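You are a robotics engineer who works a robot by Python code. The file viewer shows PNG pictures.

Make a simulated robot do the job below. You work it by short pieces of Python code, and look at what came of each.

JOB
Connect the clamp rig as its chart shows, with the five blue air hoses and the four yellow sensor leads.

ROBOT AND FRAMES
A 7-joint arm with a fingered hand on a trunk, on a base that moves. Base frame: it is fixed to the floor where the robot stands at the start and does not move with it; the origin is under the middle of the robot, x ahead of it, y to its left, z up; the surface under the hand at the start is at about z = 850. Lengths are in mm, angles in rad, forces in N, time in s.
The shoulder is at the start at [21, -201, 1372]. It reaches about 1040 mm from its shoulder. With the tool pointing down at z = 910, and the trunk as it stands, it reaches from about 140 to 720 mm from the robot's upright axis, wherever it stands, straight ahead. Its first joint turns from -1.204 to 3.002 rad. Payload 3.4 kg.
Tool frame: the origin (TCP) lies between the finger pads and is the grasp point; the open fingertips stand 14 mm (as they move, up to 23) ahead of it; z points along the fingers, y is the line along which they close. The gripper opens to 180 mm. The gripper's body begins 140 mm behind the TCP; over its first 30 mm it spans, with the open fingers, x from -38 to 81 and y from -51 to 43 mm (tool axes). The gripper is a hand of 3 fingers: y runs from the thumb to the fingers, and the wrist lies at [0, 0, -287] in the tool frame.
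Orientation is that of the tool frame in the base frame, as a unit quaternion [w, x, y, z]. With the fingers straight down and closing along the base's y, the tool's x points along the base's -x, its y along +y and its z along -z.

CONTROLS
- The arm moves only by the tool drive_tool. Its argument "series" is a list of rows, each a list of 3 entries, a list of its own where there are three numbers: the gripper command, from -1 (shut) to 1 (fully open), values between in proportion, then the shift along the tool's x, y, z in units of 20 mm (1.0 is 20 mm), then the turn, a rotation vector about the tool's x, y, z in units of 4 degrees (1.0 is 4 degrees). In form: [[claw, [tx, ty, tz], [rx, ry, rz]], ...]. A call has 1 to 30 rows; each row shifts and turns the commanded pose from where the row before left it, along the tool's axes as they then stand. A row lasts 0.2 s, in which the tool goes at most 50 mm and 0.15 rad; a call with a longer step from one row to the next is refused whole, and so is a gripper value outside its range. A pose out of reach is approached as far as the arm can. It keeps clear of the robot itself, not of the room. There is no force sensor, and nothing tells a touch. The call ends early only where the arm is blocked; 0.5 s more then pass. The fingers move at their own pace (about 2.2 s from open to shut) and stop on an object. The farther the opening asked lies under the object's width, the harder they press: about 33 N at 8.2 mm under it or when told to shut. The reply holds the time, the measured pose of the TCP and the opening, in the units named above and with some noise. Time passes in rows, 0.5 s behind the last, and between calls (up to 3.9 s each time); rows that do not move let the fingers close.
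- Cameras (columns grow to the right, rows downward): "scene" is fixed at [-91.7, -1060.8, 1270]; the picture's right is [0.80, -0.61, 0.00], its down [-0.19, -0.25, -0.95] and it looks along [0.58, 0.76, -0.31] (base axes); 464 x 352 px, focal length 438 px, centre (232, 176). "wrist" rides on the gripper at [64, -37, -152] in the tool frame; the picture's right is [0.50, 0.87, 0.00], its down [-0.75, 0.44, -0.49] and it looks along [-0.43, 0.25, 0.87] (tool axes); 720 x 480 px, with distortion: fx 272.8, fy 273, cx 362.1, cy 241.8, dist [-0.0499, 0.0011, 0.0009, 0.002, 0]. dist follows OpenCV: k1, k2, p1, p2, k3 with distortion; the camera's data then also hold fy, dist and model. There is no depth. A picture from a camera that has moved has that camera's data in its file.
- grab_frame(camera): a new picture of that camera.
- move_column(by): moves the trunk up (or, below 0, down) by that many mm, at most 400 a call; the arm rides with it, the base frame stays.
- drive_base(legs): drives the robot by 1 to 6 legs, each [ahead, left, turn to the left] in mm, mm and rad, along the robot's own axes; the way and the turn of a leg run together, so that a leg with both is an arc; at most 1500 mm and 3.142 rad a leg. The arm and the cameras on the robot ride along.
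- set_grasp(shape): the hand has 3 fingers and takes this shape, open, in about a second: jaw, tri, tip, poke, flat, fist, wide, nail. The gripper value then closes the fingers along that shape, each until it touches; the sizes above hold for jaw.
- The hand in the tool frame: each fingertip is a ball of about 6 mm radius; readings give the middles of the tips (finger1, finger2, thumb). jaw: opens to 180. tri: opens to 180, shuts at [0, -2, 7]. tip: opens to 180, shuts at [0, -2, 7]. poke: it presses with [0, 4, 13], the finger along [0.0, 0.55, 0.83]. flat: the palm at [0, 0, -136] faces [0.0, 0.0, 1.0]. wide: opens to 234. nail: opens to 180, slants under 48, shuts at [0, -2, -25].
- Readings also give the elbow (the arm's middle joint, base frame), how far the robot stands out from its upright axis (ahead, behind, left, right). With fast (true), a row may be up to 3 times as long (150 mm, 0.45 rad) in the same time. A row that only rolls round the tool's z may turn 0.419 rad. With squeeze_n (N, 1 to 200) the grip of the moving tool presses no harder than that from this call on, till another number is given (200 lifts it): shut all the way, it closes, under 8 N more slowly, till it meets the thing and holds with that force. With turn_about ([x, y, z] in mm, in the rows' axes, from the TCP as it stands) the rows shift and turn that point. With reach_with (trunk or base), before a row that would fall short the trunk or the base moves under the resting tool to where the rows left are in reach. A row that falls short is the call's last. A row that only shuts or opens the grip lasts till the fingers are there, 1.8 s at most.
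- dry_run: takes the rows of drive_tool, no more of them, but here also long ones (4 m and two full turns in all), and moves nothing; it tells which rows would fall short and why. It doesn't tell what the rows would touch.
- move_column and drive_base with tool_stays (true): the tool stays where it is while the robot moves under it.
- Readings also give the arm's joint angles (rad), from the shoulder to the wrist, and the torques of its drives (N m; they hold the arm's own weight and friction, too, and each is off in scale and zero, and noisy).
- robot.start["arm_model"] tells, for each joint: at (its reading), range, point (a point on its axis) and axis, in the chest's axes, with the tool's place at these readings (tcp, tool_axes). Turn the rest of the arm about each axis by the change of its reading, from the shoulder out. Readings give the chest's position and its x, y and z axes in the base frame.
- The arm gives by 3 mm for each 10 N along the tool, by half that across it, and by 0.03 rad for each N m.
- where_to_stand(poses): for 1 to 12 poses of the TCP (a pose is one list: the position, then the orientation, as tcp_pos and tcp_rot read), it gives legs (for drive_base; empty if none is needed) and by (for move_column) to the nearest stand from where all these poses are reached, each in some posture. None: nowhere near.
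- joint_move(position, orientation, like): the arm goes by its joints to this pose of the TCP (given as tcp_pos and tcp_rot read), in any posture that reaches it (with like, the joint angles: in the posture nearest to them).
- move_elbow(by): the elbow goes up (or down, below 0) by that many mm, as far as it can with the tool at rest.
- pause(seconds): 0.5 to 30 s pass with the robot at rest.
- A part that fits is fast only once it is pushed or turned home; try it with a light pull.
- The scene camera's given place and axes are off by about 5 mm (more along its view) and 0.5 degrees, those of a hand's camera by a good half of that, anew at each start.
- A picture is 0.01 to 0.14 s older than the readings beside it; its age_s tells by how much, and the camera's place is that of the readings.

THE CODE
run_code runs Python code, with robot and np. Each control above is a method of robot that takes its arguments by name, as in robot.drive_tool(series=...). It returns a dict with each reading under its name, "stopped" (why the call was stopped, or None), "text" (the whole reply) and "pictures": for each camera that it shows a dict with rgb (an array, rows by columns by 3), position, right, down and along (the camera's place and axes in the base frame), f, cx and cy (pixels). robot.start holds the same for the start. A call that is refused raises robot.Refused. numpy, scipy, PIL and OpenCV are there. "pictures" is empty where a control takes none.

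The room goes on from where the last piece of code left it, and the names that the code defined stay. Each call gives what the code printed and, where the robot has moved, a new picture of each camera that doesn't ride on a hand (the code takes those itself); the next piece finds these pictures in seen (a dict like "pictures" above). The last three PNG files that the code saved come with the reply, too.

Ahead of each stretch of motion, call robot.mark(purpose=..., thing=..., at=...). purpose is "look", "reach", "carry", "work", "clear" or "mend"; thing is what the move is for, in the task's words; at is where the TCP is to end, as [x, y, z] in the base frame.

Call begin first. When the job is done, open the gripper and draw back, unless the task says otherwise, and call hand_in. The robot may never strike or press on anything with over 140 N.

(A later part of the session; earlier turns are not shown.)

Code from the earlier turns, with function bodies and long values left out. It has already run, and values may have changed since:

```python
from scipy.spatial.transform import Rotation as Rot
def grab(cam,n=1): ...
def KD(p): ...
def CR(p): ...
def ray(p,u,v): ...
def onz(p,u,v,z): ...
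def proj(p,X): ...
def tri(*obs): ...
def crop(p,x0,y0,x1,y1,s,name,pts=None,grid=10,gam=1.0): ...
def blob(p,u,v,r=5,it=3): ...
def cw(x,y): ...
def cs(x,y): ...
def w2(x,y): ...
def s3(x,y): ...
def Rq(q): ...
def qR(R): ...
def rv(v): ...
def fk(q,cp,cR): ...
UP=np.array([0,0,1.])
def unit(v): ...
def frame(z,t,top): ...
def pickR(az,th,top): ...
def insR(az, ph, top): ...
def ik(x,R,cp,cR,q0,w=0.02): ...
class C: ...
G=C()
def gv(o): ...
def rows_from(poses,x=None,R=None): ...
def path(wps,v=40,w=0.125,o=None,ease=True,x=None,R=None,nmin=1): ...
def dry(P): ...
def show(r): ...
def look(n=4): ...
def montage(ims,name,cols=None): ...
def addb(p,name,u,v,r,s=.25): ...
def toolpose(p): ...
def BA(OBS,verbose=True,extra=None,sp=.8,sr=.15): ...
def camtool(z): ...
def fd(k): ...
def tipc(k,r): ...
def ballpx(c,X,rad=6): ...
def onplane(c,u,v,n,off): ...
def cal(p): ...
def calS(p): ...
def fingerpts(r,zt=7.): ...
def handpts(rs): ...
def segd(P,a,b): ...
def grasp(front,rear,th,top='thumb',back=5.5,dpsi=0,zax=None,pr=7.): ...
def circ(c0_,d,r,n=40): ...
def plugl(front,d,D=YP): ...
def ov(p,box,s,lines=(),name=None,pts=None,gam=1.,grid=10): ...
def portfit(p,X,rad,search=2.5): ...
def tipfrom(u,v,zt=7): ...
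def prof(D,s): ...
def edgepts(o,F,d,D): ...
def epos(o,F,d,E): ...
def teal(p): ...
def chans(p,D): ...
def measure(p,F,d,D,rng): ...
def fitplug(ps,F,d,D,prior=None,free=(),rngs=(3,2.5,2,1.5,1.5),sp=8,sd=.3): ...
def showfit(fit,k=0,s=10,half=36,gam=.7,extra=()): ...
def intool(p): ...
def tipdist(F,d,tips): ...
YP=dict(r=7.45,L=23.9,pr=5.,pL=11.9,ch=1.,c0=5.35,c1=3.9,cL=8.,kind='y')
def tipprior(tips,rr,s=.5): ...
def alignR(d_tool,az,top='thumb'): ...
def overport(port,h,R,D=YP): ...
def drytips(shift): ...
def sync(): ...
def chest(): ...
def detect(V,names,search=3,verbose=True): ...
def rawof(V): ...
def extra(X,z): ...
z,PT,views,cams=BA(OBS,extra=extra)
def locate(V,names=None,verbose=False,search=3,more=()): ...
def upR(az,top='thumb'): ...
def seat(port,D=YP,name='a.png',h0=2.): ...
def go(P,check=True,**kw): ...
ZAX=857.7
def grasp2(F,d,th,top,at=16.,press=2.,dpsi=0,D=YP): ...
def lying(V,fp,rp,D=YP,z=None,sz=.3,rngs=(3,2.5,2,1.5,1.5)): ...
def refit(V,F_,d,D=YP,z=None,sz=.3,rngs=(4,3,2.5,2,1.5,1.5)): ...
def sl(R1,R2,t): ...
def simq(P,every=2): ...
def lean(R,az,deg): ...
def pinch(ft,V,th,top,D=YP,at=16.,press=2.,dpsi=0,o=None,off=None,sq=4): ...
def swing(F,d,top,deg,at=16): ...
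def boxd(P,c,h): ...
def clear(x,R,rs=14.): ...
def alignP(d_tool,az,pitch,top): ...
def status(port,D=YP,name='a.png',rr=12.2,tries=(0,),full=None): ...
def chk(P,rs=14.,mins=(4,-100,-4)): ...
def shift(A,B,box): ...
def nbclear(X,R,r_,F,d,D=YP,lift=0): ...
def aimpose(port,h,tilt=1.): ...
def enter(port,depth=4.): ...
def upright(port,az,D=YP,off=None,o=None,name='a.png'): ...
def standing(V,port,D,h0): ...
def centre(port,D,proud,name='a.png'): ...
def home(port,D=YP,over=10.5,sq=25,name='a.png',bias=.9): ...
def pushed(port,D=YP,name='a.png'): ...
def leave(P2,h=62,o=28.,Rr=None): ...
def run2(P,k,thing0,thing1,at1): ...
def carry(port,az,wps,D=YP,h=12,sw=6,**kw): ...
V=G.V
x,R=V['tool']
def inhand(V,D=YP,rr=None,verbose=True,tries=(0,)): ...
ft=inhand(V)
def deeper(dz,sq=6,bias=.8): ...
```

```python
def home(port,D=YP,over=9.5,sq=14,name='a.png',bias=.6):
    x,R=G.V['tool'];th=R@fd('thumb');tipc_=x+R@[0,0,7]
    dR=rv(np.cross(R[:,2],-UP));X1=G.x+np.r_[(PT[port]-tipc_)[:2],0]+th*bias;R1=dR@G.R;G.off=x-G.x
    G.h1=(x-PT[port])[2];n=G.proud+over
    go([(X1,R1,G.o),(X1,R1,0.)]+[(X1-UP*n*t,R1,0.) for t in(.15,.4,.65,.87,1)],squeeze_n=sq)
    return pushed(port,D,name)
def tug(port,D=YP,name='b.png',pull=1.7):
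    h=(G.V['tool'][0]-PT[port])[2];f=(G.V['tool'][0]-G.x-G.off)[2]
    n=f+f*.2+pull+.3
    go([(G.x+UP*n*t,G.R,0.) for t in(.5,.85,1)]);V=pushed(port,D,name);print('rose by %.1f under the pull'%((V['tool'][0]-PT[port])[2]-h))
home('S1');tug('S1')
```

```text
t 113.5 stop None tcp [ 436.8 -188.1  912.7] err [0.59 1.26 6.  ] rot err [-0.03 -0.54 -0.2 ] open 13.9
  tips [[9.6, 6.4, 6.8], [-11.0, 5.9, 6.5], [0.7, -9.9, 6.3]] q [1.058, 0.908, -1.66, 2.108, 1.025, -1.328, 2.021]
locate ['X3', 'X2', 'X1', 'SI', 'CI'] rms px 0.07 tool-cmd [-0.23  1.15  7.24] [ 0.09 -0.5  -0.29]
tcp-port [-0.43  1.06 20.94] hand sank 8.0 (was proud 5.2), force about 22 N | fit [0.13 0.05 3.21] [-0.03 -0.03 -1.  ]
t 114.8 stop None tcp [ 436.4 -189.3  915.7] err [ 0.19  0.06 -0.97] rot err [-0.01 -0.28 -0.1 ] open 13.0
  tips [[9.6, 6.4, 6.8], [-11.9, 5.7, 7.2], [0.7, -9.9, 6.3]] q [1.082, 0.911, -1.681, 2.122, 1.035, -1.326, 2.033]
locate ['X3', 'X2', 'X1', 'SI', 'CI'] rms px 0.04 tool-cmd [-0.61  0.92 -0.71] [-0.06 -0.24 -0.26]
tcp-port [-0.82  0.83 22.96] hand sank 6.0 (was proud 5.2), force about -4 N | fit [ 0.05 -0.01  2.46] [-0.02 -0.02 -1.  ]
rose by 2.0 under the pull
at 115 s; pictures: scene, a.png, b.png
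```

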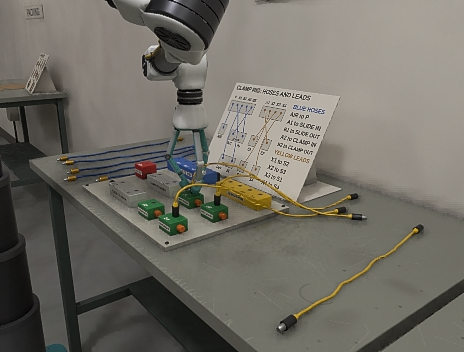

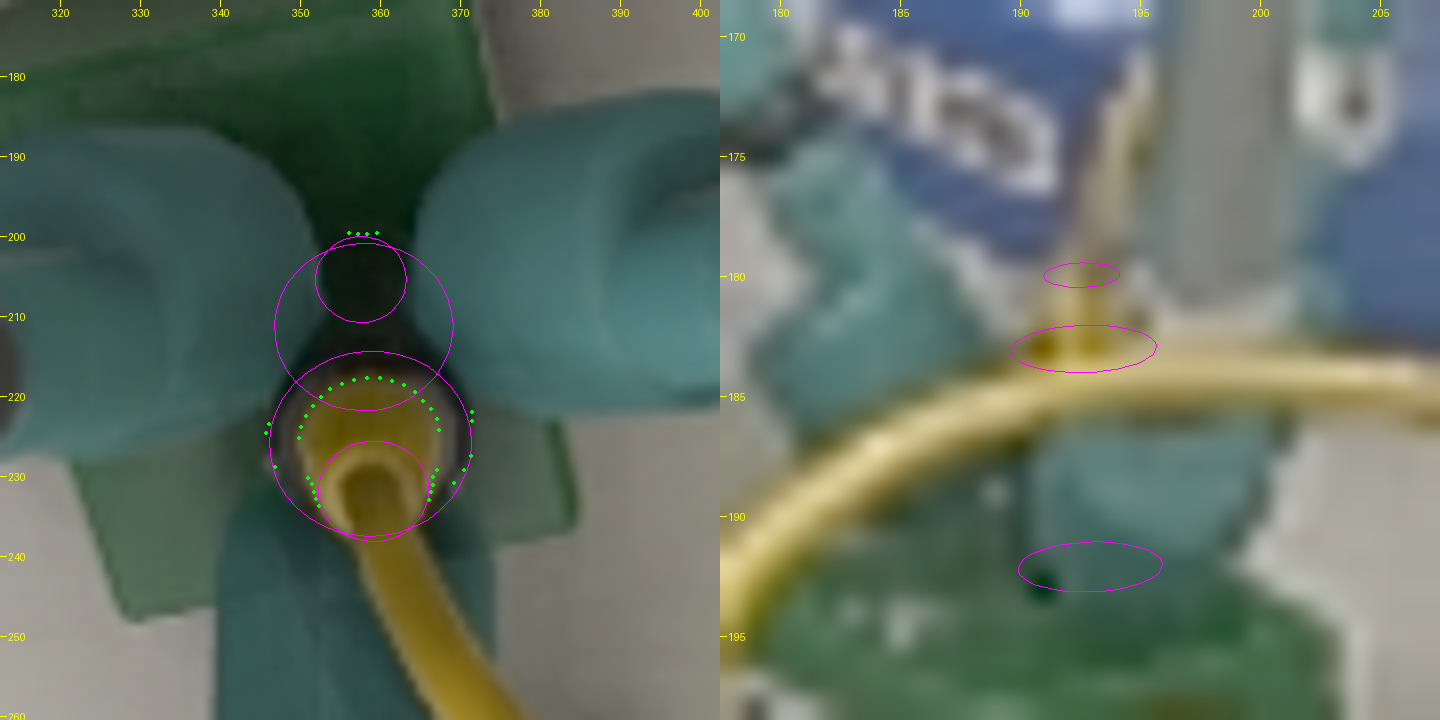

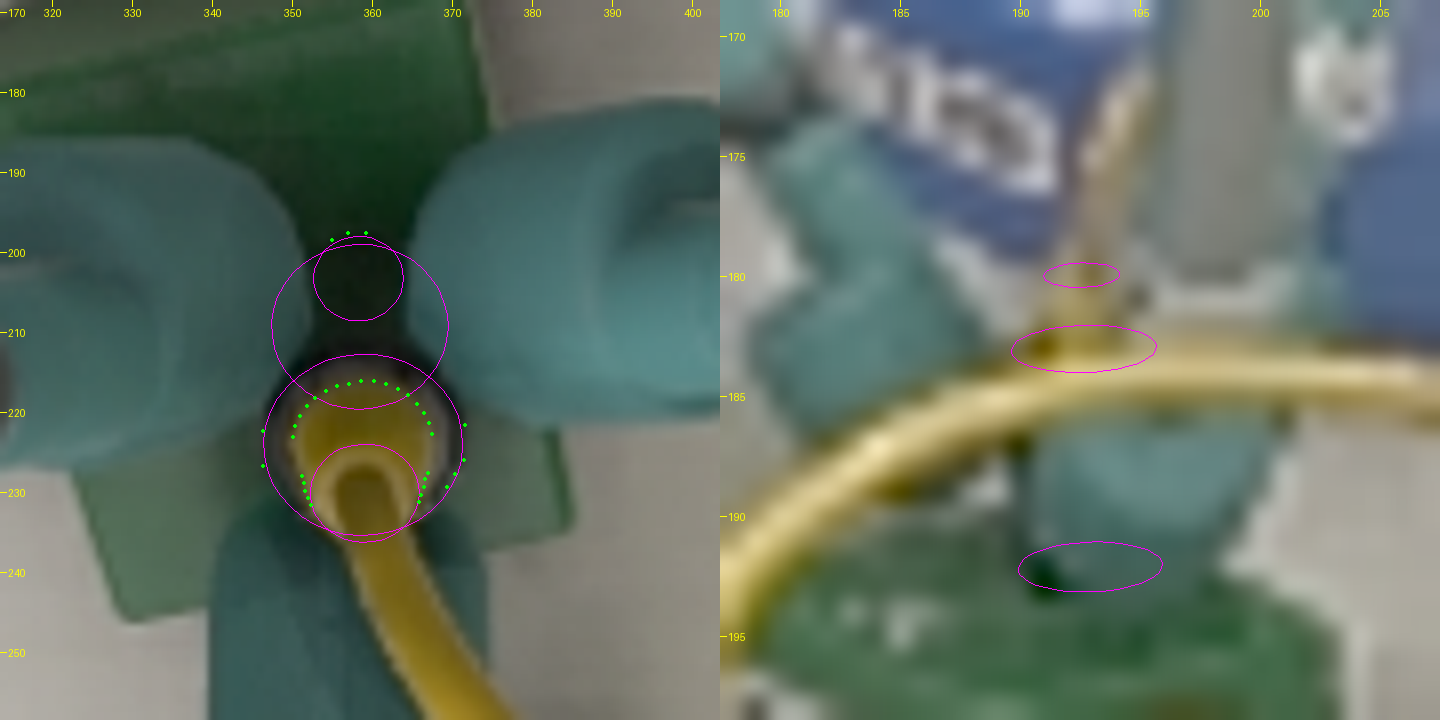

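```python
Y4=dict(F=np.array([292.5,-673.8,ZAX]),d=unit([-.99,-.15,0]))
cp,cR=chest();qn=np.array(G.last['joint angles']);print(cp)
dd=np.array([0,-.64,.77])
for dz in(0,-30,-60):
    for th in(43,48):
        X,R=grasp2(Y4['F'],Y4['d'],th,'thumb');q,e,ea,Pp=ik(X,R,cp+[0,0,dz],cR,np.array([1.07,.8,-1.7,.9,1.7,-1.8,.2]));print('pick',dz,th,q,round(e,1),round(ea,1))
    for az in(120,140):
        R=alignR(dd,az);q,e,ea,Pp=ik(PT['S3']+UP*42,R,cp+[0,0,dz],cR,np.array([.97,.7,-1.9,2.2,.35,-1.8,2.4]));print('S3',dz,az,q,round(e,1),round(ea,1))
    q,e,ea,Pp=ik(PT['S3']+UP*29,upR(135),cp+[0,0,dz],cR,qn);print('up',dz,q,round(e,1),round(ea,1))
Xg,Rg=grasp2(Y4['F'],Y4['d'],44,'thumb')
P=leave([(np.array([425,-280,1030.]),sl(G.R,Rg,.2)),(np.array([345,-560,975.]),sl(G.R,Rg,.8)),(Xg+UP*25,Rg),(Xg,Rg)],h=72,o=29.);chk(P,21)
```

```text
[   3.9   -5.9 1432.3]
pick 0 43 [ 0.94  0.7  -1.75  0.35  1.57 -1.64 -0.47] 2.4 0.4
pick 0 48 [ 0.98  0.91 -1.72  0.74  1.56 -1.59 -0.29] 0.0 0.0
S3 0 120 [ 1.06  0.61 -2.13  2.34  0.56 -1.99  2.98] 13.2 3.2
S3 0 140 [ 1.05  0.63 -2.32  2.41  0.23 -1.99  2.79] 0.0 0.0
up 0 [ 0.75  1.06 -1.5   2.4   0.82 -1.44  2.17] 0.0 0.0
pick -30 43 [ 1.03  0.87 -1.8   0.67  1.59 -1.68 -0.32] 0.0 0.0
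pick -30 48 [ 1.06  1.   -1.77  0.9   1.57 -1.62 -0.23] 0.0 0.0
S3 -30 120 [ 1.14  0.64 -2.13  2.42  0.63 -1.99  2.98] 18.0 4.4
S3 -30 140 [ 1.2   0.58 -2.41  2.49  0.35 -1.99  2.89] 4.3 0.1
up -30 [ 0.85  1.08 -1.53  2.46  0.89 -1.47  2.2 ] 0.0 0.0
pick -60 43 [ 1.13  0.96 -1.86  0.85  1.61 -1.71 -0.25] 0.0 0.0
pick -60 48 [ 1.14  1.07 -1.81  1.02  1.58 -1.65 -0.19] 0.0 0.0
S3 -60 120 [ 1.22  0.66 -2.12  2.49  0.71 -1.99  2.98] 22.0 5.4
S3 -60 140 [ 1.25  0.56 -2.38  2.49  0.44 -1.99  2.9 ] 27.7 1.3
up -60 [ 0.16  0.75 -0.65  2.49  0.76 -1.99  1.88] 0.8 0.1
rows 19 min clearance chart/rig/table [172.48   5.22  -3.71] [ 0  0 18]
every row is in reach
at 115 s; pictures: scene
```

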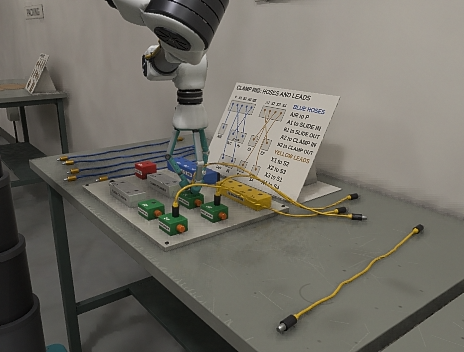

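```python
Xg,Rg=grasp2(Y4['F'],Y4['d'],45,'thumb')
P=leave([(np.array([425,-280,1030.]),sl(G.R,Rg,.2)),(np.array([345,-560,975.]),sl(G.R,Rg,.8)),(Xg+UP*25,Rg)],h=72,o=29.)
if chk(P,21):
    run2(P,5,G.thing+' in S1','yellow sensor lead (fourth), near plug',Xg)
    V=locate(cal(look()));ft=refit(V,Y4['F'],Y4['d']);showfit(ft,s=8,half=50).save('a.png')
    Sn=calS(grab('scene',12));crop(Sn,160,150,430,290,5,'b.png',grid=20)
```

```text
rows 18 min clearance chart/rig/table [172.48   5.22  21.34] [ 0  0 17]
every row is in reach
t 120.6 stop None tcp [ 307.3 -671.7  888.7] err [-1.01 -0.3  -1.91] rot err [-0.27 -0.07 -0.16] open 29.3
  tips [[17.6, 9.6, 7.0], [-18.3, 10.0, 6.9], [0.1, -20.4, 7.4]] q [1.016, 0.946, -1.717, 0.831, 1.532, -1.67, -0.232]
locate [] rms px 0.00 tool-cmd [-0.06 -1.32  0.03] [-0.23 -0.02 -0.06]
F [ 293.15 -675.26  857.64] az -171.2 dz 0.00 sd [0.19 0.17 0.29 0.   0.01] rms 0.16 [77]
at 121 s; pictures: scene, a.png, b.png
```

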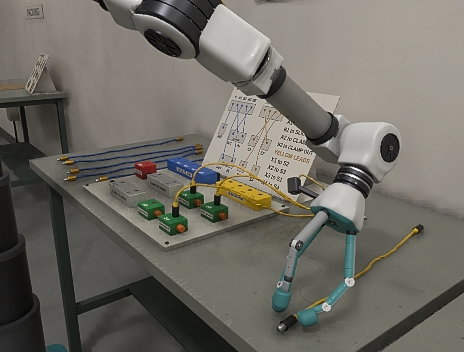

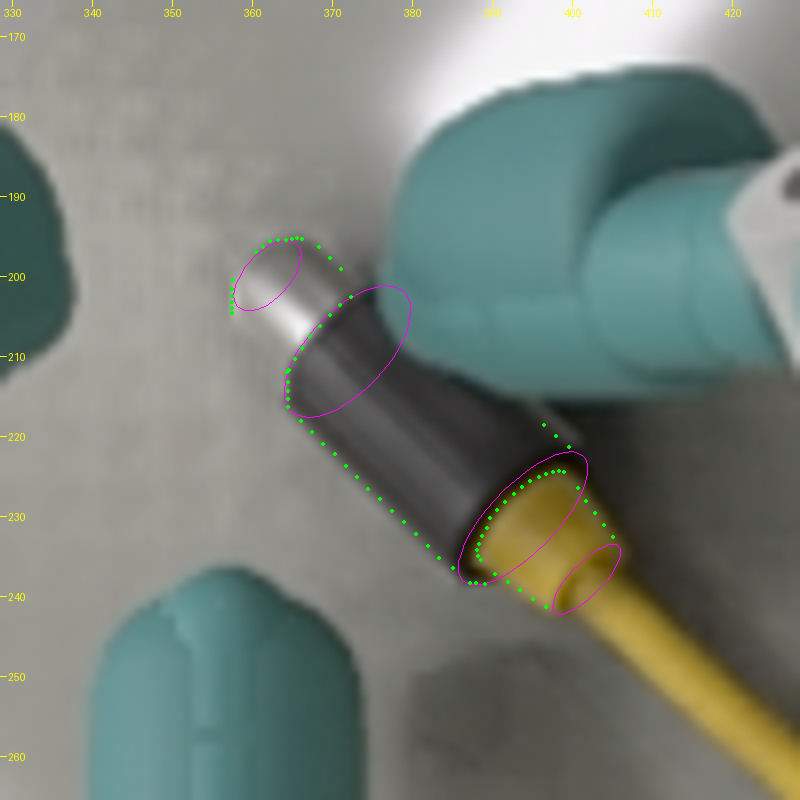

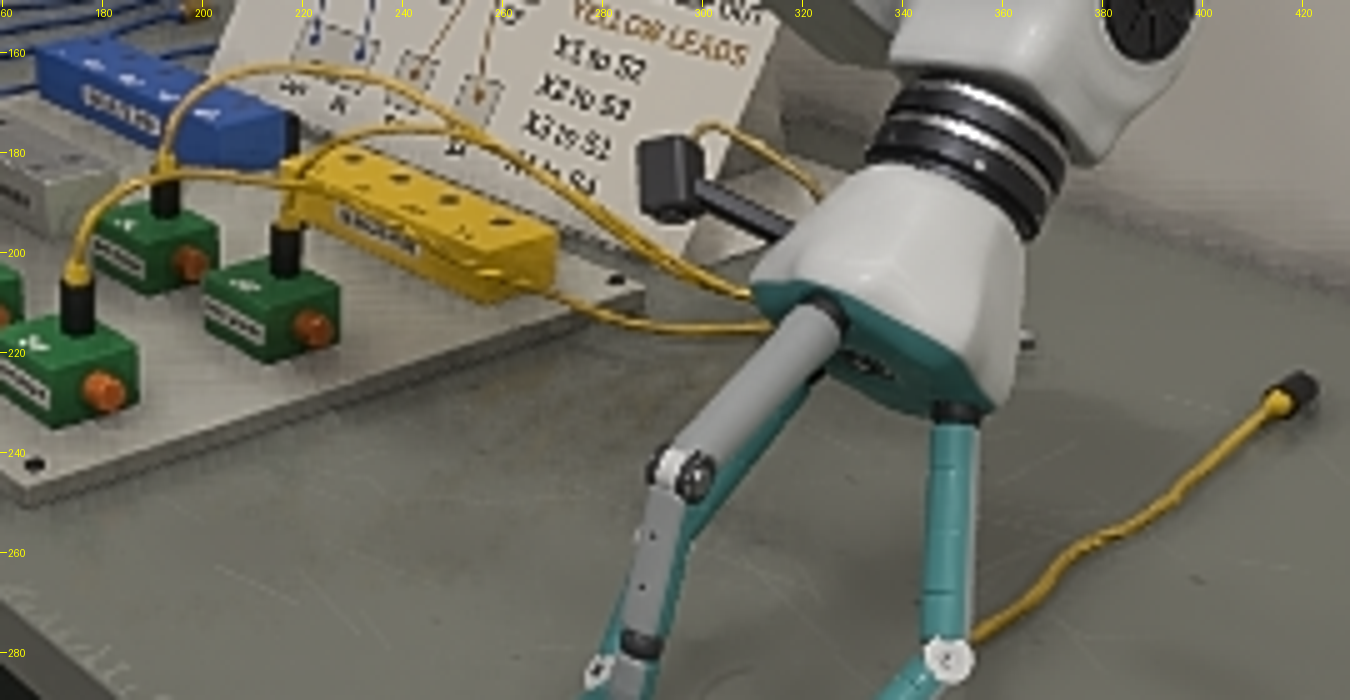

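```python
G.thing='yellow sensor lead (fourth)'
Vp=pinch(ft,V,44,'thumb');f0=inhand(Vp);G.F,G.d=f0['F'],f0['d']
carry('S3',165,[([350,-560,960],.15),([400,-340,1020],.55),([375,-230,1005],.88)]);
```

```text
t 123.0 stop None tcp [ 309.8 -672.3  864.4] err [ 0.62 -0.82 -1.12] rot err [ 0.26  0.02 -0.05] open 15.9
  tips [[11.9, 3.7, 6.7], [-12.2, 3.6, 5.8], [0.2, -14.3, 6.2]] q [0.963, 0.794, -1.731, 0.548, 1.555, -1.642, -0.368]
F [ 0.29 -5.95 16.36] d [ 0.01 -0.69  0.73] tilt 43.5 r 7.28 c0 5.26 rms 0.1 [46] [-13.55 -14.35  -1.63] [11.74 12.36 13.05]
rows 23 min clearance chart/rig/table [278.02  16.11   2.72] [14 22  0]
would fall short: row 21 (row 21: the arm would meet the robot's body; short by 32.0 mm and 0.07 rad; another posture of the arm reaches the last pose; with reach_with the robot looks for a place from which the rows are in reach)
at 123 s; pictures: scene
```

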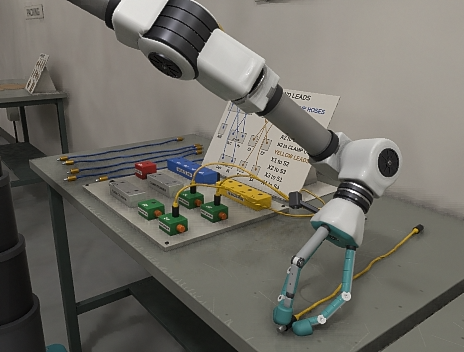

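```python
def mkcarry(port,az,wps,D=YP,h=12,up=35):
    Ri=alignR(G.d,az,G.top);Xi=overport(PT[port],h,Ri,D)
    P=[(G.x+[0,0,hh],G.R,0.) for hh in(4,11,21)]
    W=[(np.array(a,float),sl(G.R,Ri,t) if np.isscalar(t) else t) for a,t in wps]
    return P+path(W+[(Xi+UP*up,Ri),(Xi,Ri)],v=32,w=.13,o=0.,x=P[-1][0])
for az in(140,150,180,195,205,215):
    P=mkcarry('S3',az,[([350,-560,960],.15),([400,-340,1020],.55),([375,-230,1005],.88)]);P+=[(P[-1][0]-UP*22,P[-1][1],0.),(P[-1][0]-UP*18,sl(P[-1][1],upR(az),.2),0.)];print(az,dry(P).split('\n')[0][:150])
```

```text
140 would fall short: row 20, 21, 22 (row 20: joint 4, 6 at its end (1 is at the shoulder); short by 12.0 mm and 0.052 rad; another posture of the arm rea
150 every row is in reach
180 would fall short: row 19, 20, 21 (row 19: the arm would meet the robot's body; short by 9.0 mm and 0.035 rad; another posture of the arm reaches the l
195 would fall short: row 19, 20, 21 (row 19: the arm would meet the robot's body; short by 11.0 mm and 0.052 rad; another posture of the arm reaches the 
205 would fall short: row 19, 20, 21 (row 19: the arm would meet the robot's body; short by 6.0 mm and 0.035 rad; another posture of the arm reaches the l
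215 would fall short: row 19, 20, 21 (row 19: joint 4, 6 at its end (1 is at the shoulder); short by 7.0 mm and 0.035 rad; another posture of the arm reac
at 123 s; pictures: scene
```

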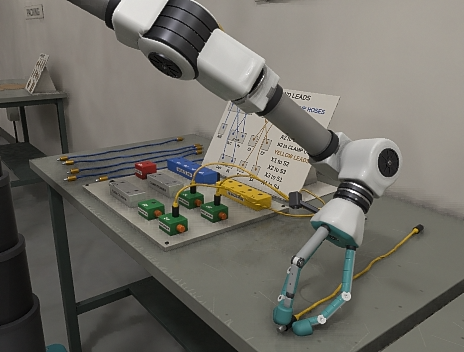

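```python
robot.mark(purpose='carry',thing=G.thing+' to S3',at=(PT['S3']+UP*30).tolist())
Ri=alignR(G.d,155,G.top);R00=G.R.copy()
P=[(G.x+[0,0,hh],G.R,0.) for hh in(4,11,21)];P+=path([(np.array([350,-560,960.]),sl(R00,Ri,.18)),(np.array([385,-440,1000.]),sl(R00,Ri,.4))],v=32,w=.13,o=0.,x=P[-1][0])
go(P)
r=robot.drive_base(legs=[[-55,0,0]],tool_stays=True);G.last=r;print(r['text']);x,R,e=sync();print(x-G.x,np.degrees(Rot.from_matrix(R@G.R.T).as_rotvec()));G.x,G.R=x,R
V=cal(look());ft=inhand(V,tries=(0,6,12));G.F,G.d=ft['F'],ft['d']
Ri=alignR(G.d,155,G.top);Xi=overport(PT['S3'],12,Ri)
P=path([(np.array([395,-320,1020.]),sl(G.R,Ri,.35)),(np.array([365,-225,1003.]),sl(G.R,Ri,.85)),(Xi+UP*35,Ri),(Xi,Ri)],v=32,w=.13,o=0.)
if chk(P):
    go(P);status('S3',tries=(0,-5,5),full='b.png')
```

```text
t 126.9 stop None tcp [ 384.1 -441.6  999.1] err [-0.9 -1.6 -0.9] rot err [ 0.29  0.03 -0.22] open 13.7
  tips [[11.0, 6.3, 7.0], [-12.7, 7.3, 6.5], [0.1, -11.8, 7.4]] q [1.183, 1.332, -1.548, 2.046, 1.41, -1.534, 0.826]
time_s: 128.8
tcp_pos: [383.0, -440.7, 1000.0]
tcp_rot: [-0.044, 0.733, 0.67, -0.114]
opening: 13.7
shape: jaw
fingertips: [[11.9, 6.0, 6.9], [-11.4, 6.2, 6.4], [0.1, -11.8, 7.4]]
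joint angles: [1.269, 1.213, -1.592, 1.88, 1.445, -1.552, 0.775]
joint torques: [13.84, 4.7, 8.94, 1.88, -0.7, -0.18, -0.05]
elbow: [121.0, -548.4, 1379.8]
trunk travel left (down, up): [-537.0, 6.0]
robot x, y, heading: [-57.0, -0.6, 0.006]
stands out: [563.0, 274.0, 238.0, 630.0]
chest position: [-53.3, -8.1, 1430.9]
chest axes: [[1.0, 0.0001, -0.0019], [-0.0001, 1.0, 0.0057], [0.0019, -0.0057, 1.0]]
[-1.48 -0.5  -1.18] [ 0.07 -0.22 -0.  ]
F [-0.03 -2.87 16.44] d [-0.01 -0.64  0.77] tilt 39.5 r 7.39 c0 4.97 rms 0.12 [49] [-13.07 -13.45  -1.29] [11.87 11.47 12.64]
rows 12 min clearance chart/rig/table [278.36  13.69  60.19] [ 1 11 11]
every row is in reach
t 140.5 stop None tcp [ 317.4 -188.2  931.9] err [-1.16 -0.09  0.5 ] rot err [ 0.08 -0.02 -0.11] open 13.7
  tips [[11.9, 6.0, 6.9], [-12.5, 5.9, 6.6], [0.1, -11.8, 7.4]] q [0.771, 0.824, -1.979, 2.349, -0.098, -1.789, 2.206]
locate ['X2', 'X1', 'SI', 'CI', 'B2'] rms px 0.13 tool-cmd [-2.26  1.68  1.27] [ 0.09  0.25 -0.16]
F [-0.07 -3.34 17.16] d [ 0.02 -0.69  0.73] tilt 43.4 r 7.33 c0 5.02 rms 0.16 [45] [-13.68 -14.22  -1.28] [12.19 12.21 12.85]
pin-port [-2.93  2.2  12.41] dir [-0.06  0.05 -1.  ]
at 144 s; pictures: scene, a.png, b.png
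```

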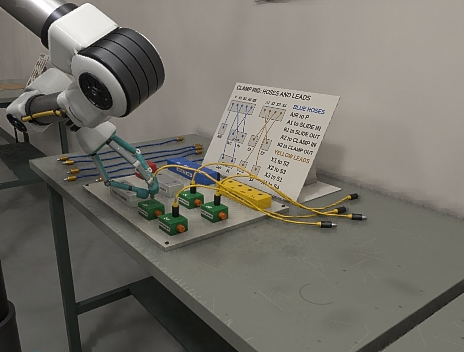

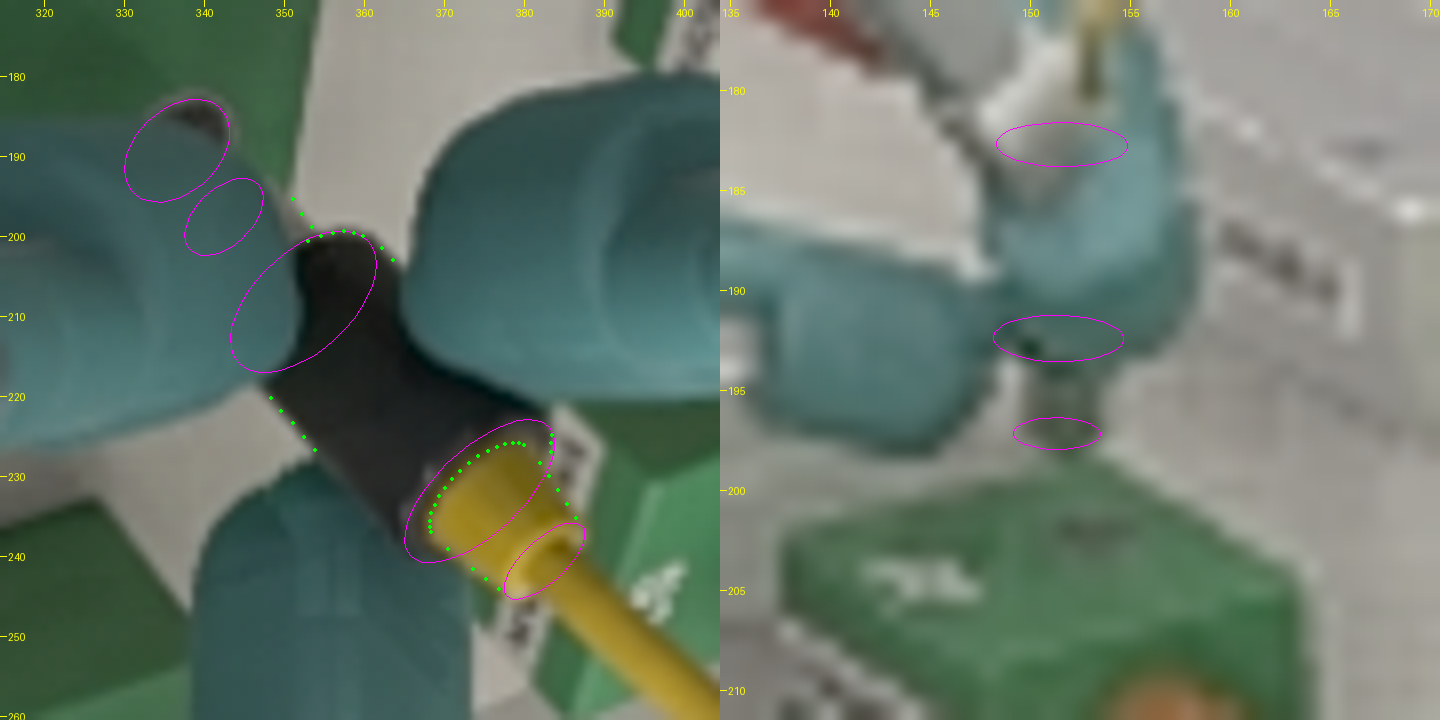

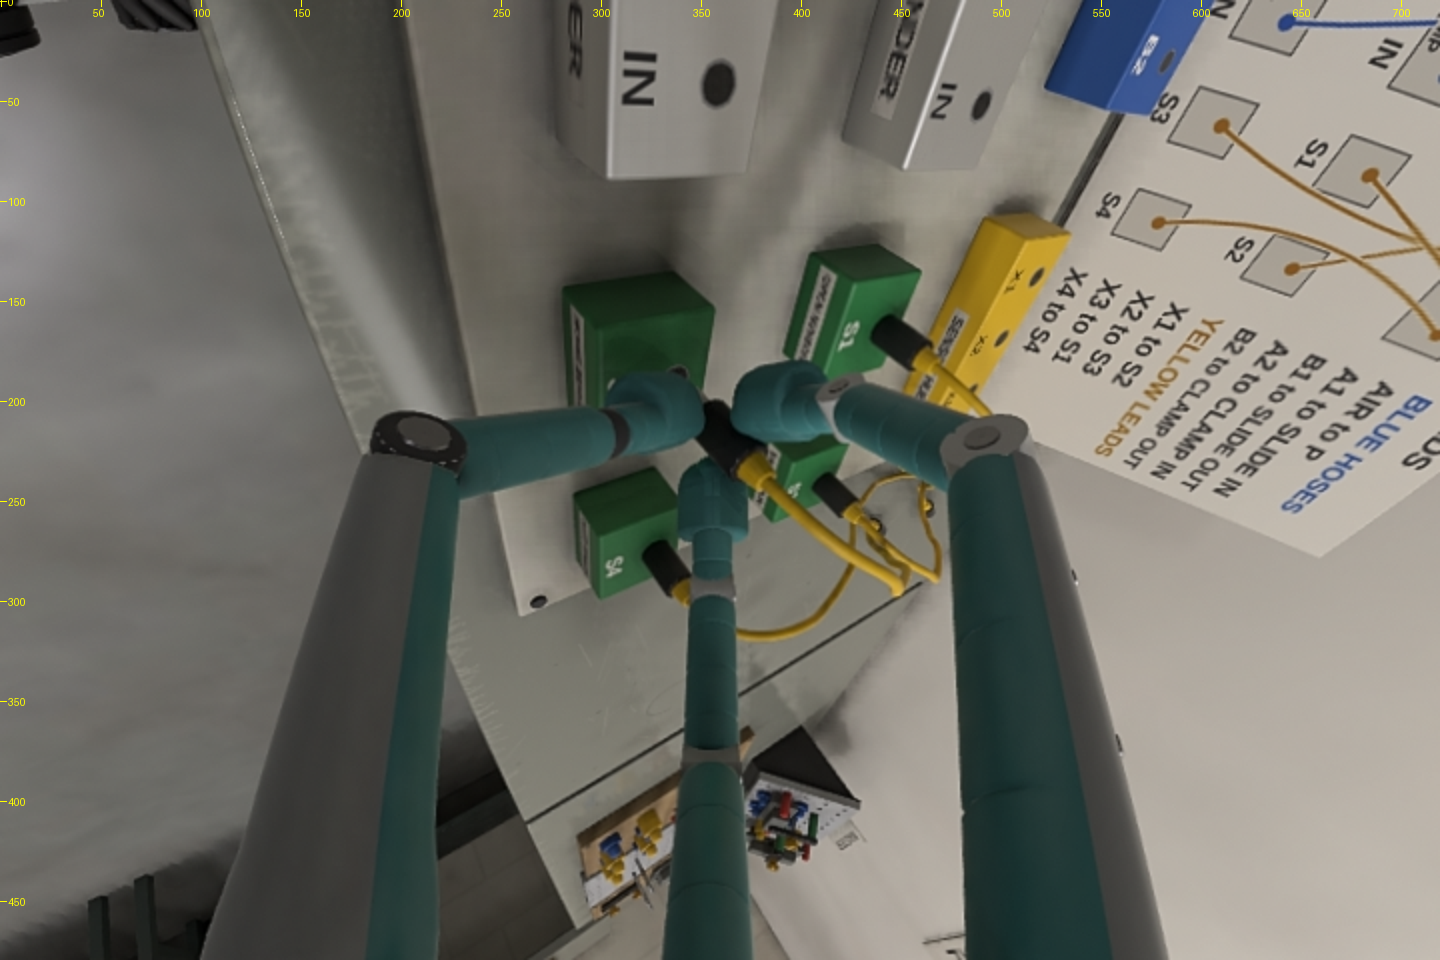

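```python
enter('S3',4.5);status('S3',name='a.png')
if (G.pin-PT['S3'])[2]<-2.2 and np.hypot(*(G.pin-PT['S3'])[:2])<1:
    deeper(6,sq=8,bias=.3);status('S3',name='b.png')
```

```text
t 145.1 stop None tcp [ 320.1 -188.9  915. ] err [0.13 0.07 1.11] rot err [ 0.15 -0.01 -0.  ] open 14.4
  tips [[11.6, 7.0, 6.4], [-12.0, 7.1, 6.7], [-0.3, -9.6, 5.6]] q [0.75, 0.778, -2.023, 2.271, -0.169, -1.82, 2.232]
locate ['X2', 'X1', 'SI', 'CI', 'B2'] rms px 0.18 tool-cmd [-1.1   1.63  2.39] [ 0.09  0.02 -0.14]
F [-0.3  -3.34 16.77] d [ 0.02 -0.75  0.66] tilt 48.6 r 7.38 c0 4.90 rms 0.15 [45] [-14.41 -14.7   -2.7 ] [12.19 11.46 12.52]
pin-port [-0.05  0.32 -3.02] dir [-0.08  0.04 -1.  ]
t 146.5 stop None tcp [ 317.9 -186.4  911.4] err [-0.24  1.66  3.51] rot err [ 0.2  -0.1   0.04] open 14.6
  tips [[11.6, 7.0, 6.4], [-12.3, 7.3, 5.7], [0.3, -7.8, 6.4]] q [0.744, 0.773, -2.026, 2.258, -0.178, -1.817, 2.238]
locate ['X2', 'X1', 'SI', 'CI', 'B2'] rms px 0.12 tool-cmd [-1.45  2.08  4.09] [ 0.12 -0.07 -0.13]
F [-0.74 -0.64 17.26] d [-0.03 -0.67  0.74] tilt 42.0 r 7.47 c0 5.08 rms 0.12 [38] [-13.49 -13.61  -3.31] [12.11 12.04 12.62]
pin-port [ 0.74 -0.68 -5.82] dir [ 0.01 -0.05 -1.  ]
at 147 s; pictures: scene, a.png, b.png
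```

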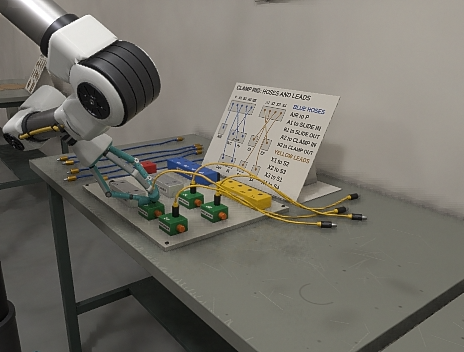

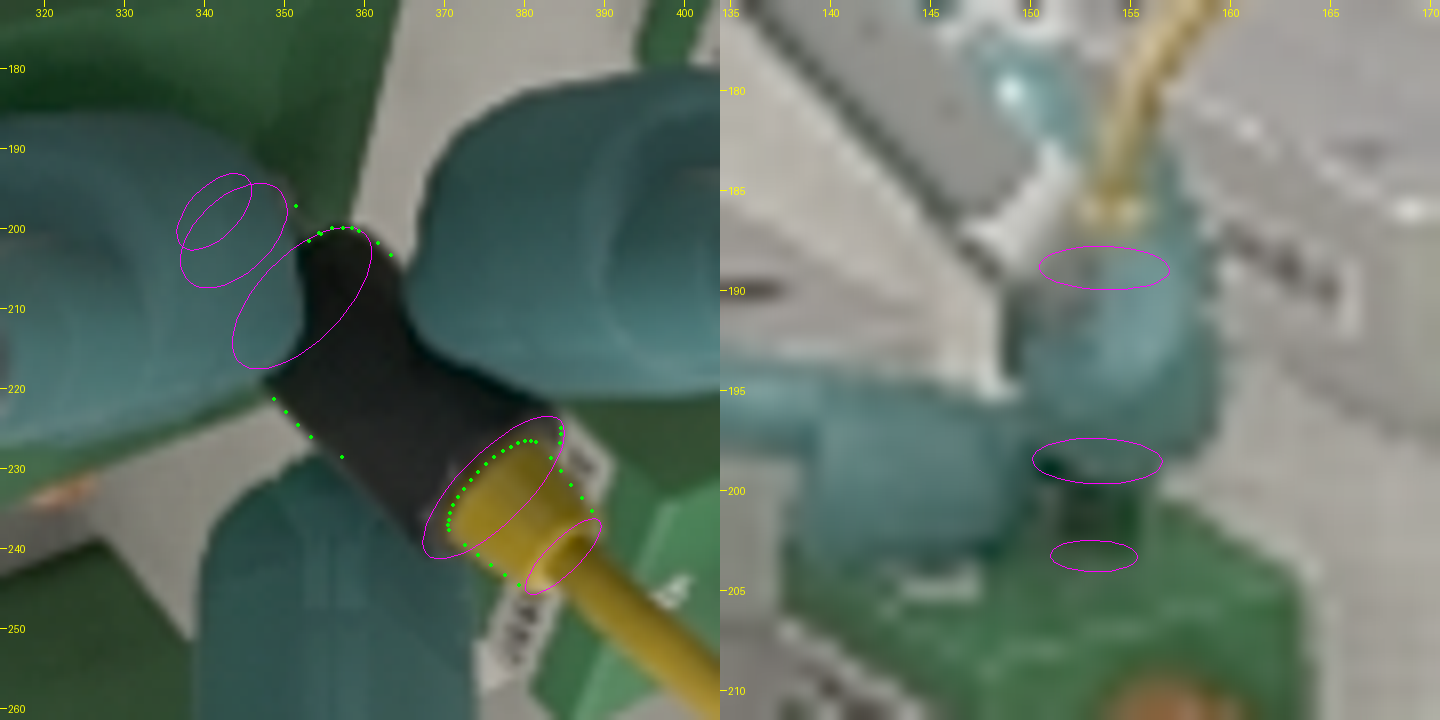

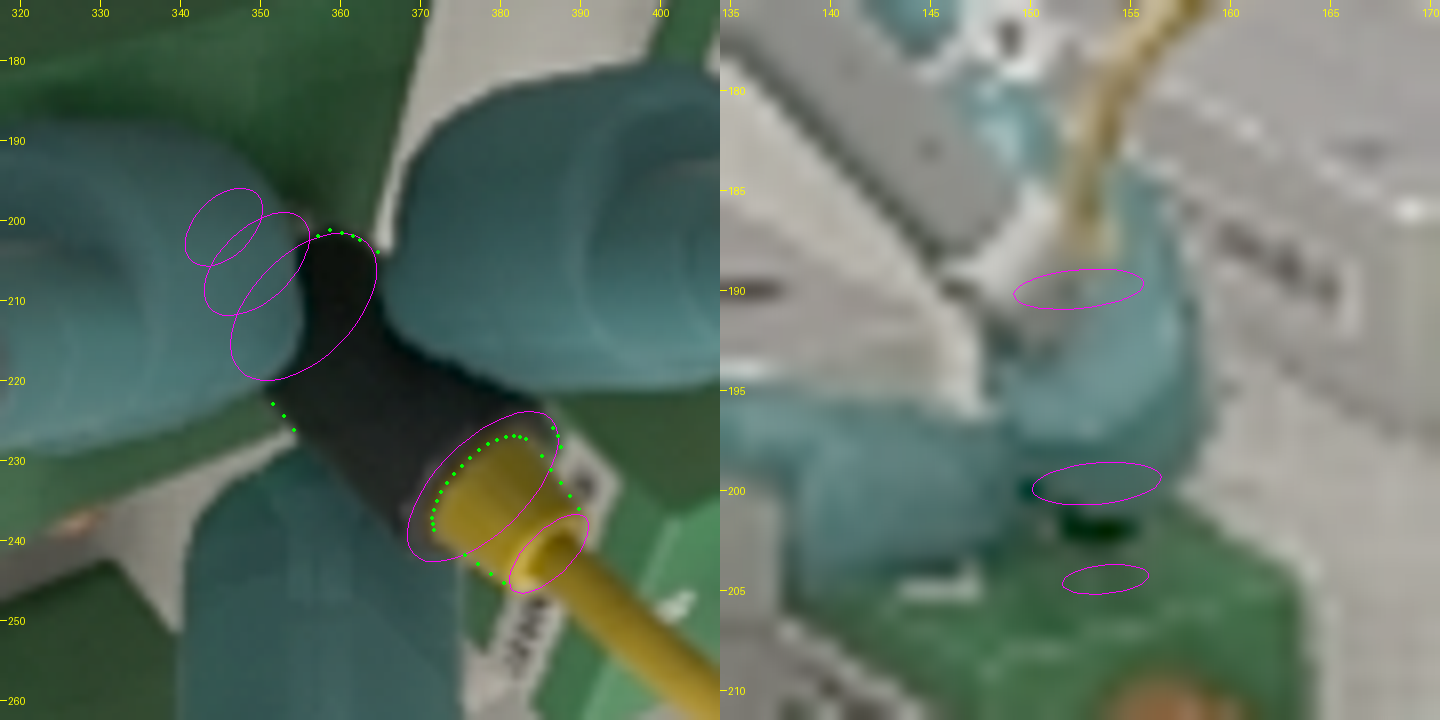

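```python
deeper(2.2,sq=8,bias=0);status('S3',name='b.png')
if (G.pin-PT['S3'])[2]<-5.8: upright('S3',145,off=np.array([-1.5,1.,.8]))
```

```text
t 147.7 stop None tcp [ 318.8 -187.6  909.6] err [0.45 1.4  3.91] rot err [ 0.2  -0.1   0.04] open 14.6
  tips [[10.8, 8.1, 6.9], [-12.0, 8.7, 6.5], [0.3, -7.8, 6.4]] q [0.74, 0.775, -2.025, 2.253, -0.182, -1.81, 2.239]
locate ['X2', 'X1', 'SI', 'CI'] rms px 0.05 tool-cmd [-1.12  2.68  4.62] [ 0.14 -0.18 -0.14]
F [-0.8  -0.06 16.56] d [-0.01 -0.69  0.72] tilt 43.9 r 7.47 c0 5.02 rms 0.15 [39] [-12.7  -13.24  -1.96] [11.54 11.32 12.67]
pin-port [ 0.98 -0.66 -6.58] dir [-0.01 -0.02 -1.  ]
rows 8 min clearance chart/rig/table [279.15 -14.39  32.11] [7 0 0]
every row is in reach
t 149.9 stop None tcp [ 327.9 -192.4  920.6] err [ 0.33  0.1  -0.91] rot err [-0.    0.26  0.38] open 26.4
  tips [[17.4, 9.4, 6.8], [-17.4, 9.4, 8.0], [0.0, -18.8, 7.7]] q [0.981, 0.988, -1.625, 2.274, 0.962, -1.384, 1.962]
locate ['X3', 'X2', 'X1', 'SI', 'CI'] rms px 0.06 tool-cmd [-1.86  0.69  0.71] [0.03 0.38 0.14]
front-port [ 0.31 -0.29  5.62] [-0.05  0.02 -1.  ] [0.11 0.27 0.74 0.   0.01] 0.32 [81] tcp-port [-0.36 -0.31 29.23]
at 150 s; pictures: scene, b.png, a.png
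```

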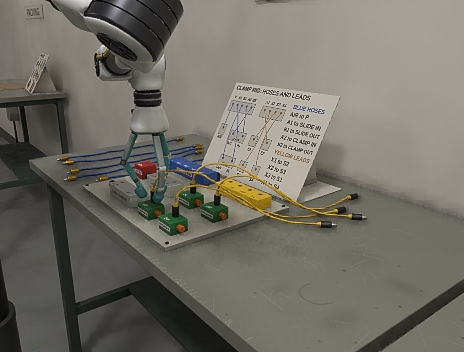

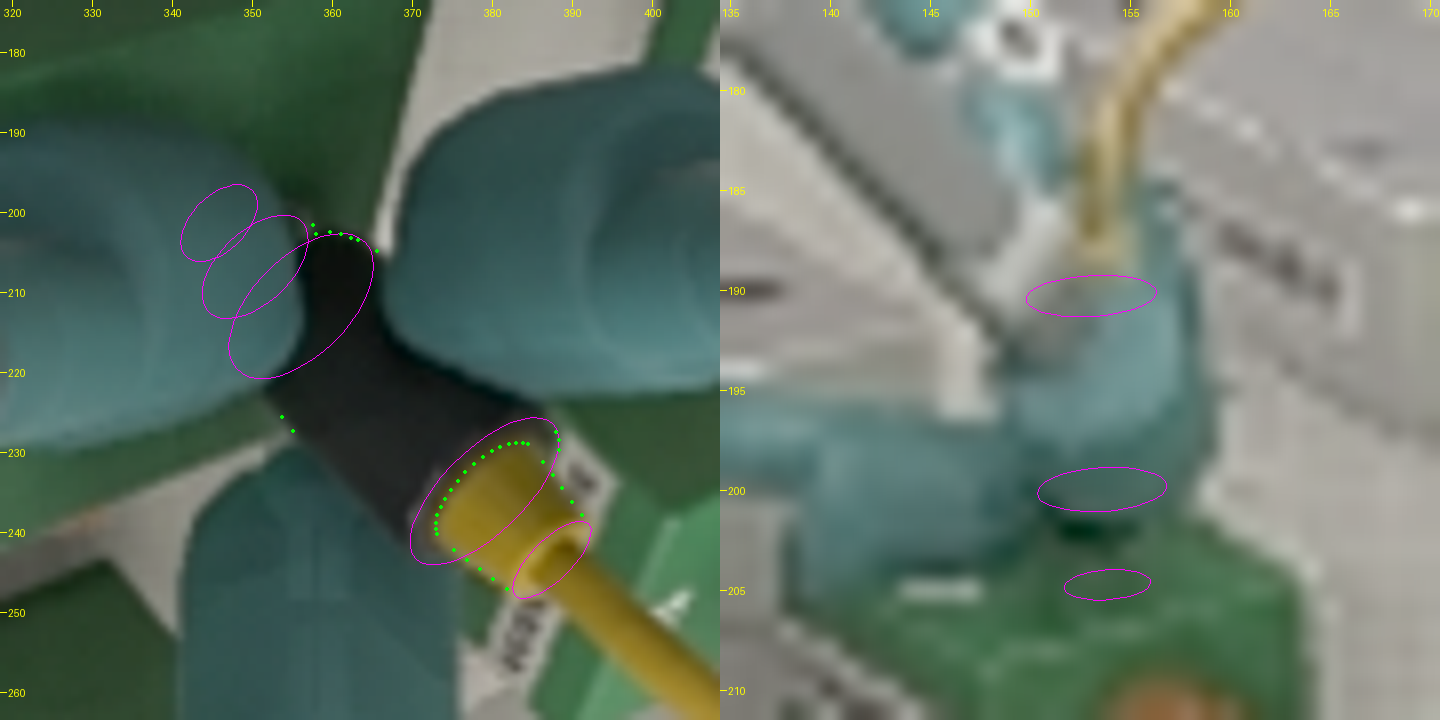

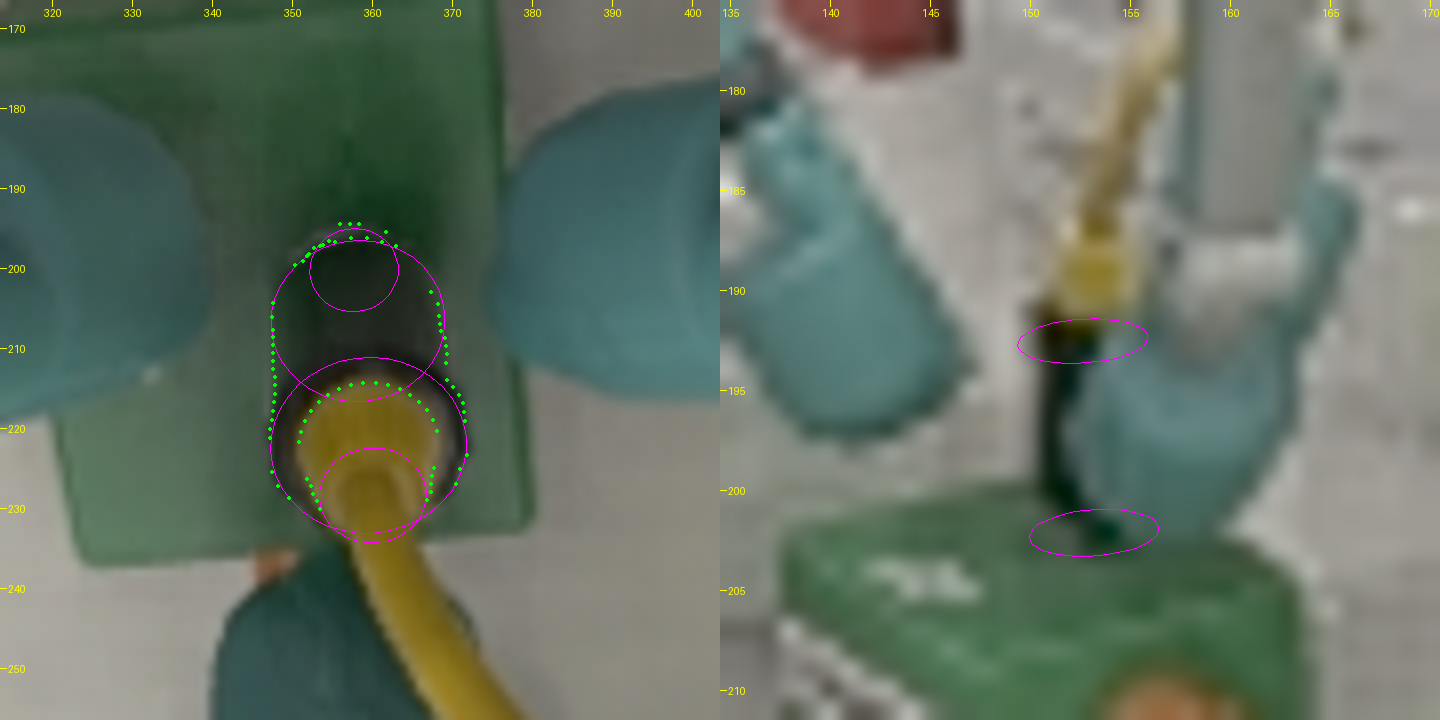

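```python
G.proud=5.8
home('S3');tug('S3',pull=2.0)
Sn=calS(grab('scene',12));crop(Sn,260,180,380,240,12,'c.png',grid=10)
```

```text
t 152.3 stop None tcp [ 328.  -190.6  913.4] err [0.52 1.25 7.19] rot err [ 0.29 -0.13  0.28] open 13.5
  tips [[8.8, 5.5, 5.4], [-10.4, 6.7, 7.4], [-0.1, -9.4, 6.6]] q [0.962, 0.983, -1.628, 2.258, 0.932, -1.365, 1.96]
locate ['X3', 'X2', 'X1', 'SI', 'CI'] rms px 0.06 tool-cmd [-1.02  1.84  8.09] [ 0.26 -0.02  0.13]
tcp-port [ 0.39  1.49 21.32] hand sank 7.9 (was proud 5.8), force about 25 N | fit [ 0.31 -0.23  2.39] [-0.04 -0.02 -1.  ]
t 153.2 stop None tcp [ 327.7 -191.2  916.1] err [ 0.22  0.65 -1.27] rot err [0.29 0.13 0.18] open 13.5
  tips [[10.6, 4.9, 5.5], [-10.4, 6.7, 7.4], [-0.1, -9.4, 6.6]] q [0.963, 0.986, -1.623, 2.267, 0.939, -1.372, 1.962]
locate ['X3', 'X2', 'X1', 'SI', 'CI'] rms px 0.06 tool-cmd [-1.38  1.19 -1.3 ] [0.28 0.32 0.12]
tcp-port [ 0.04  0.84 23.09] hand sank 6.1 (was proud 5.8), force about -7 N | fit [ 0.11  0.04 -0.74] [-0.03  0.06 -1.  ]
rose by 1.8 under the pull
at 153 s; pictures: scene, a.png, b.png, c.png
```

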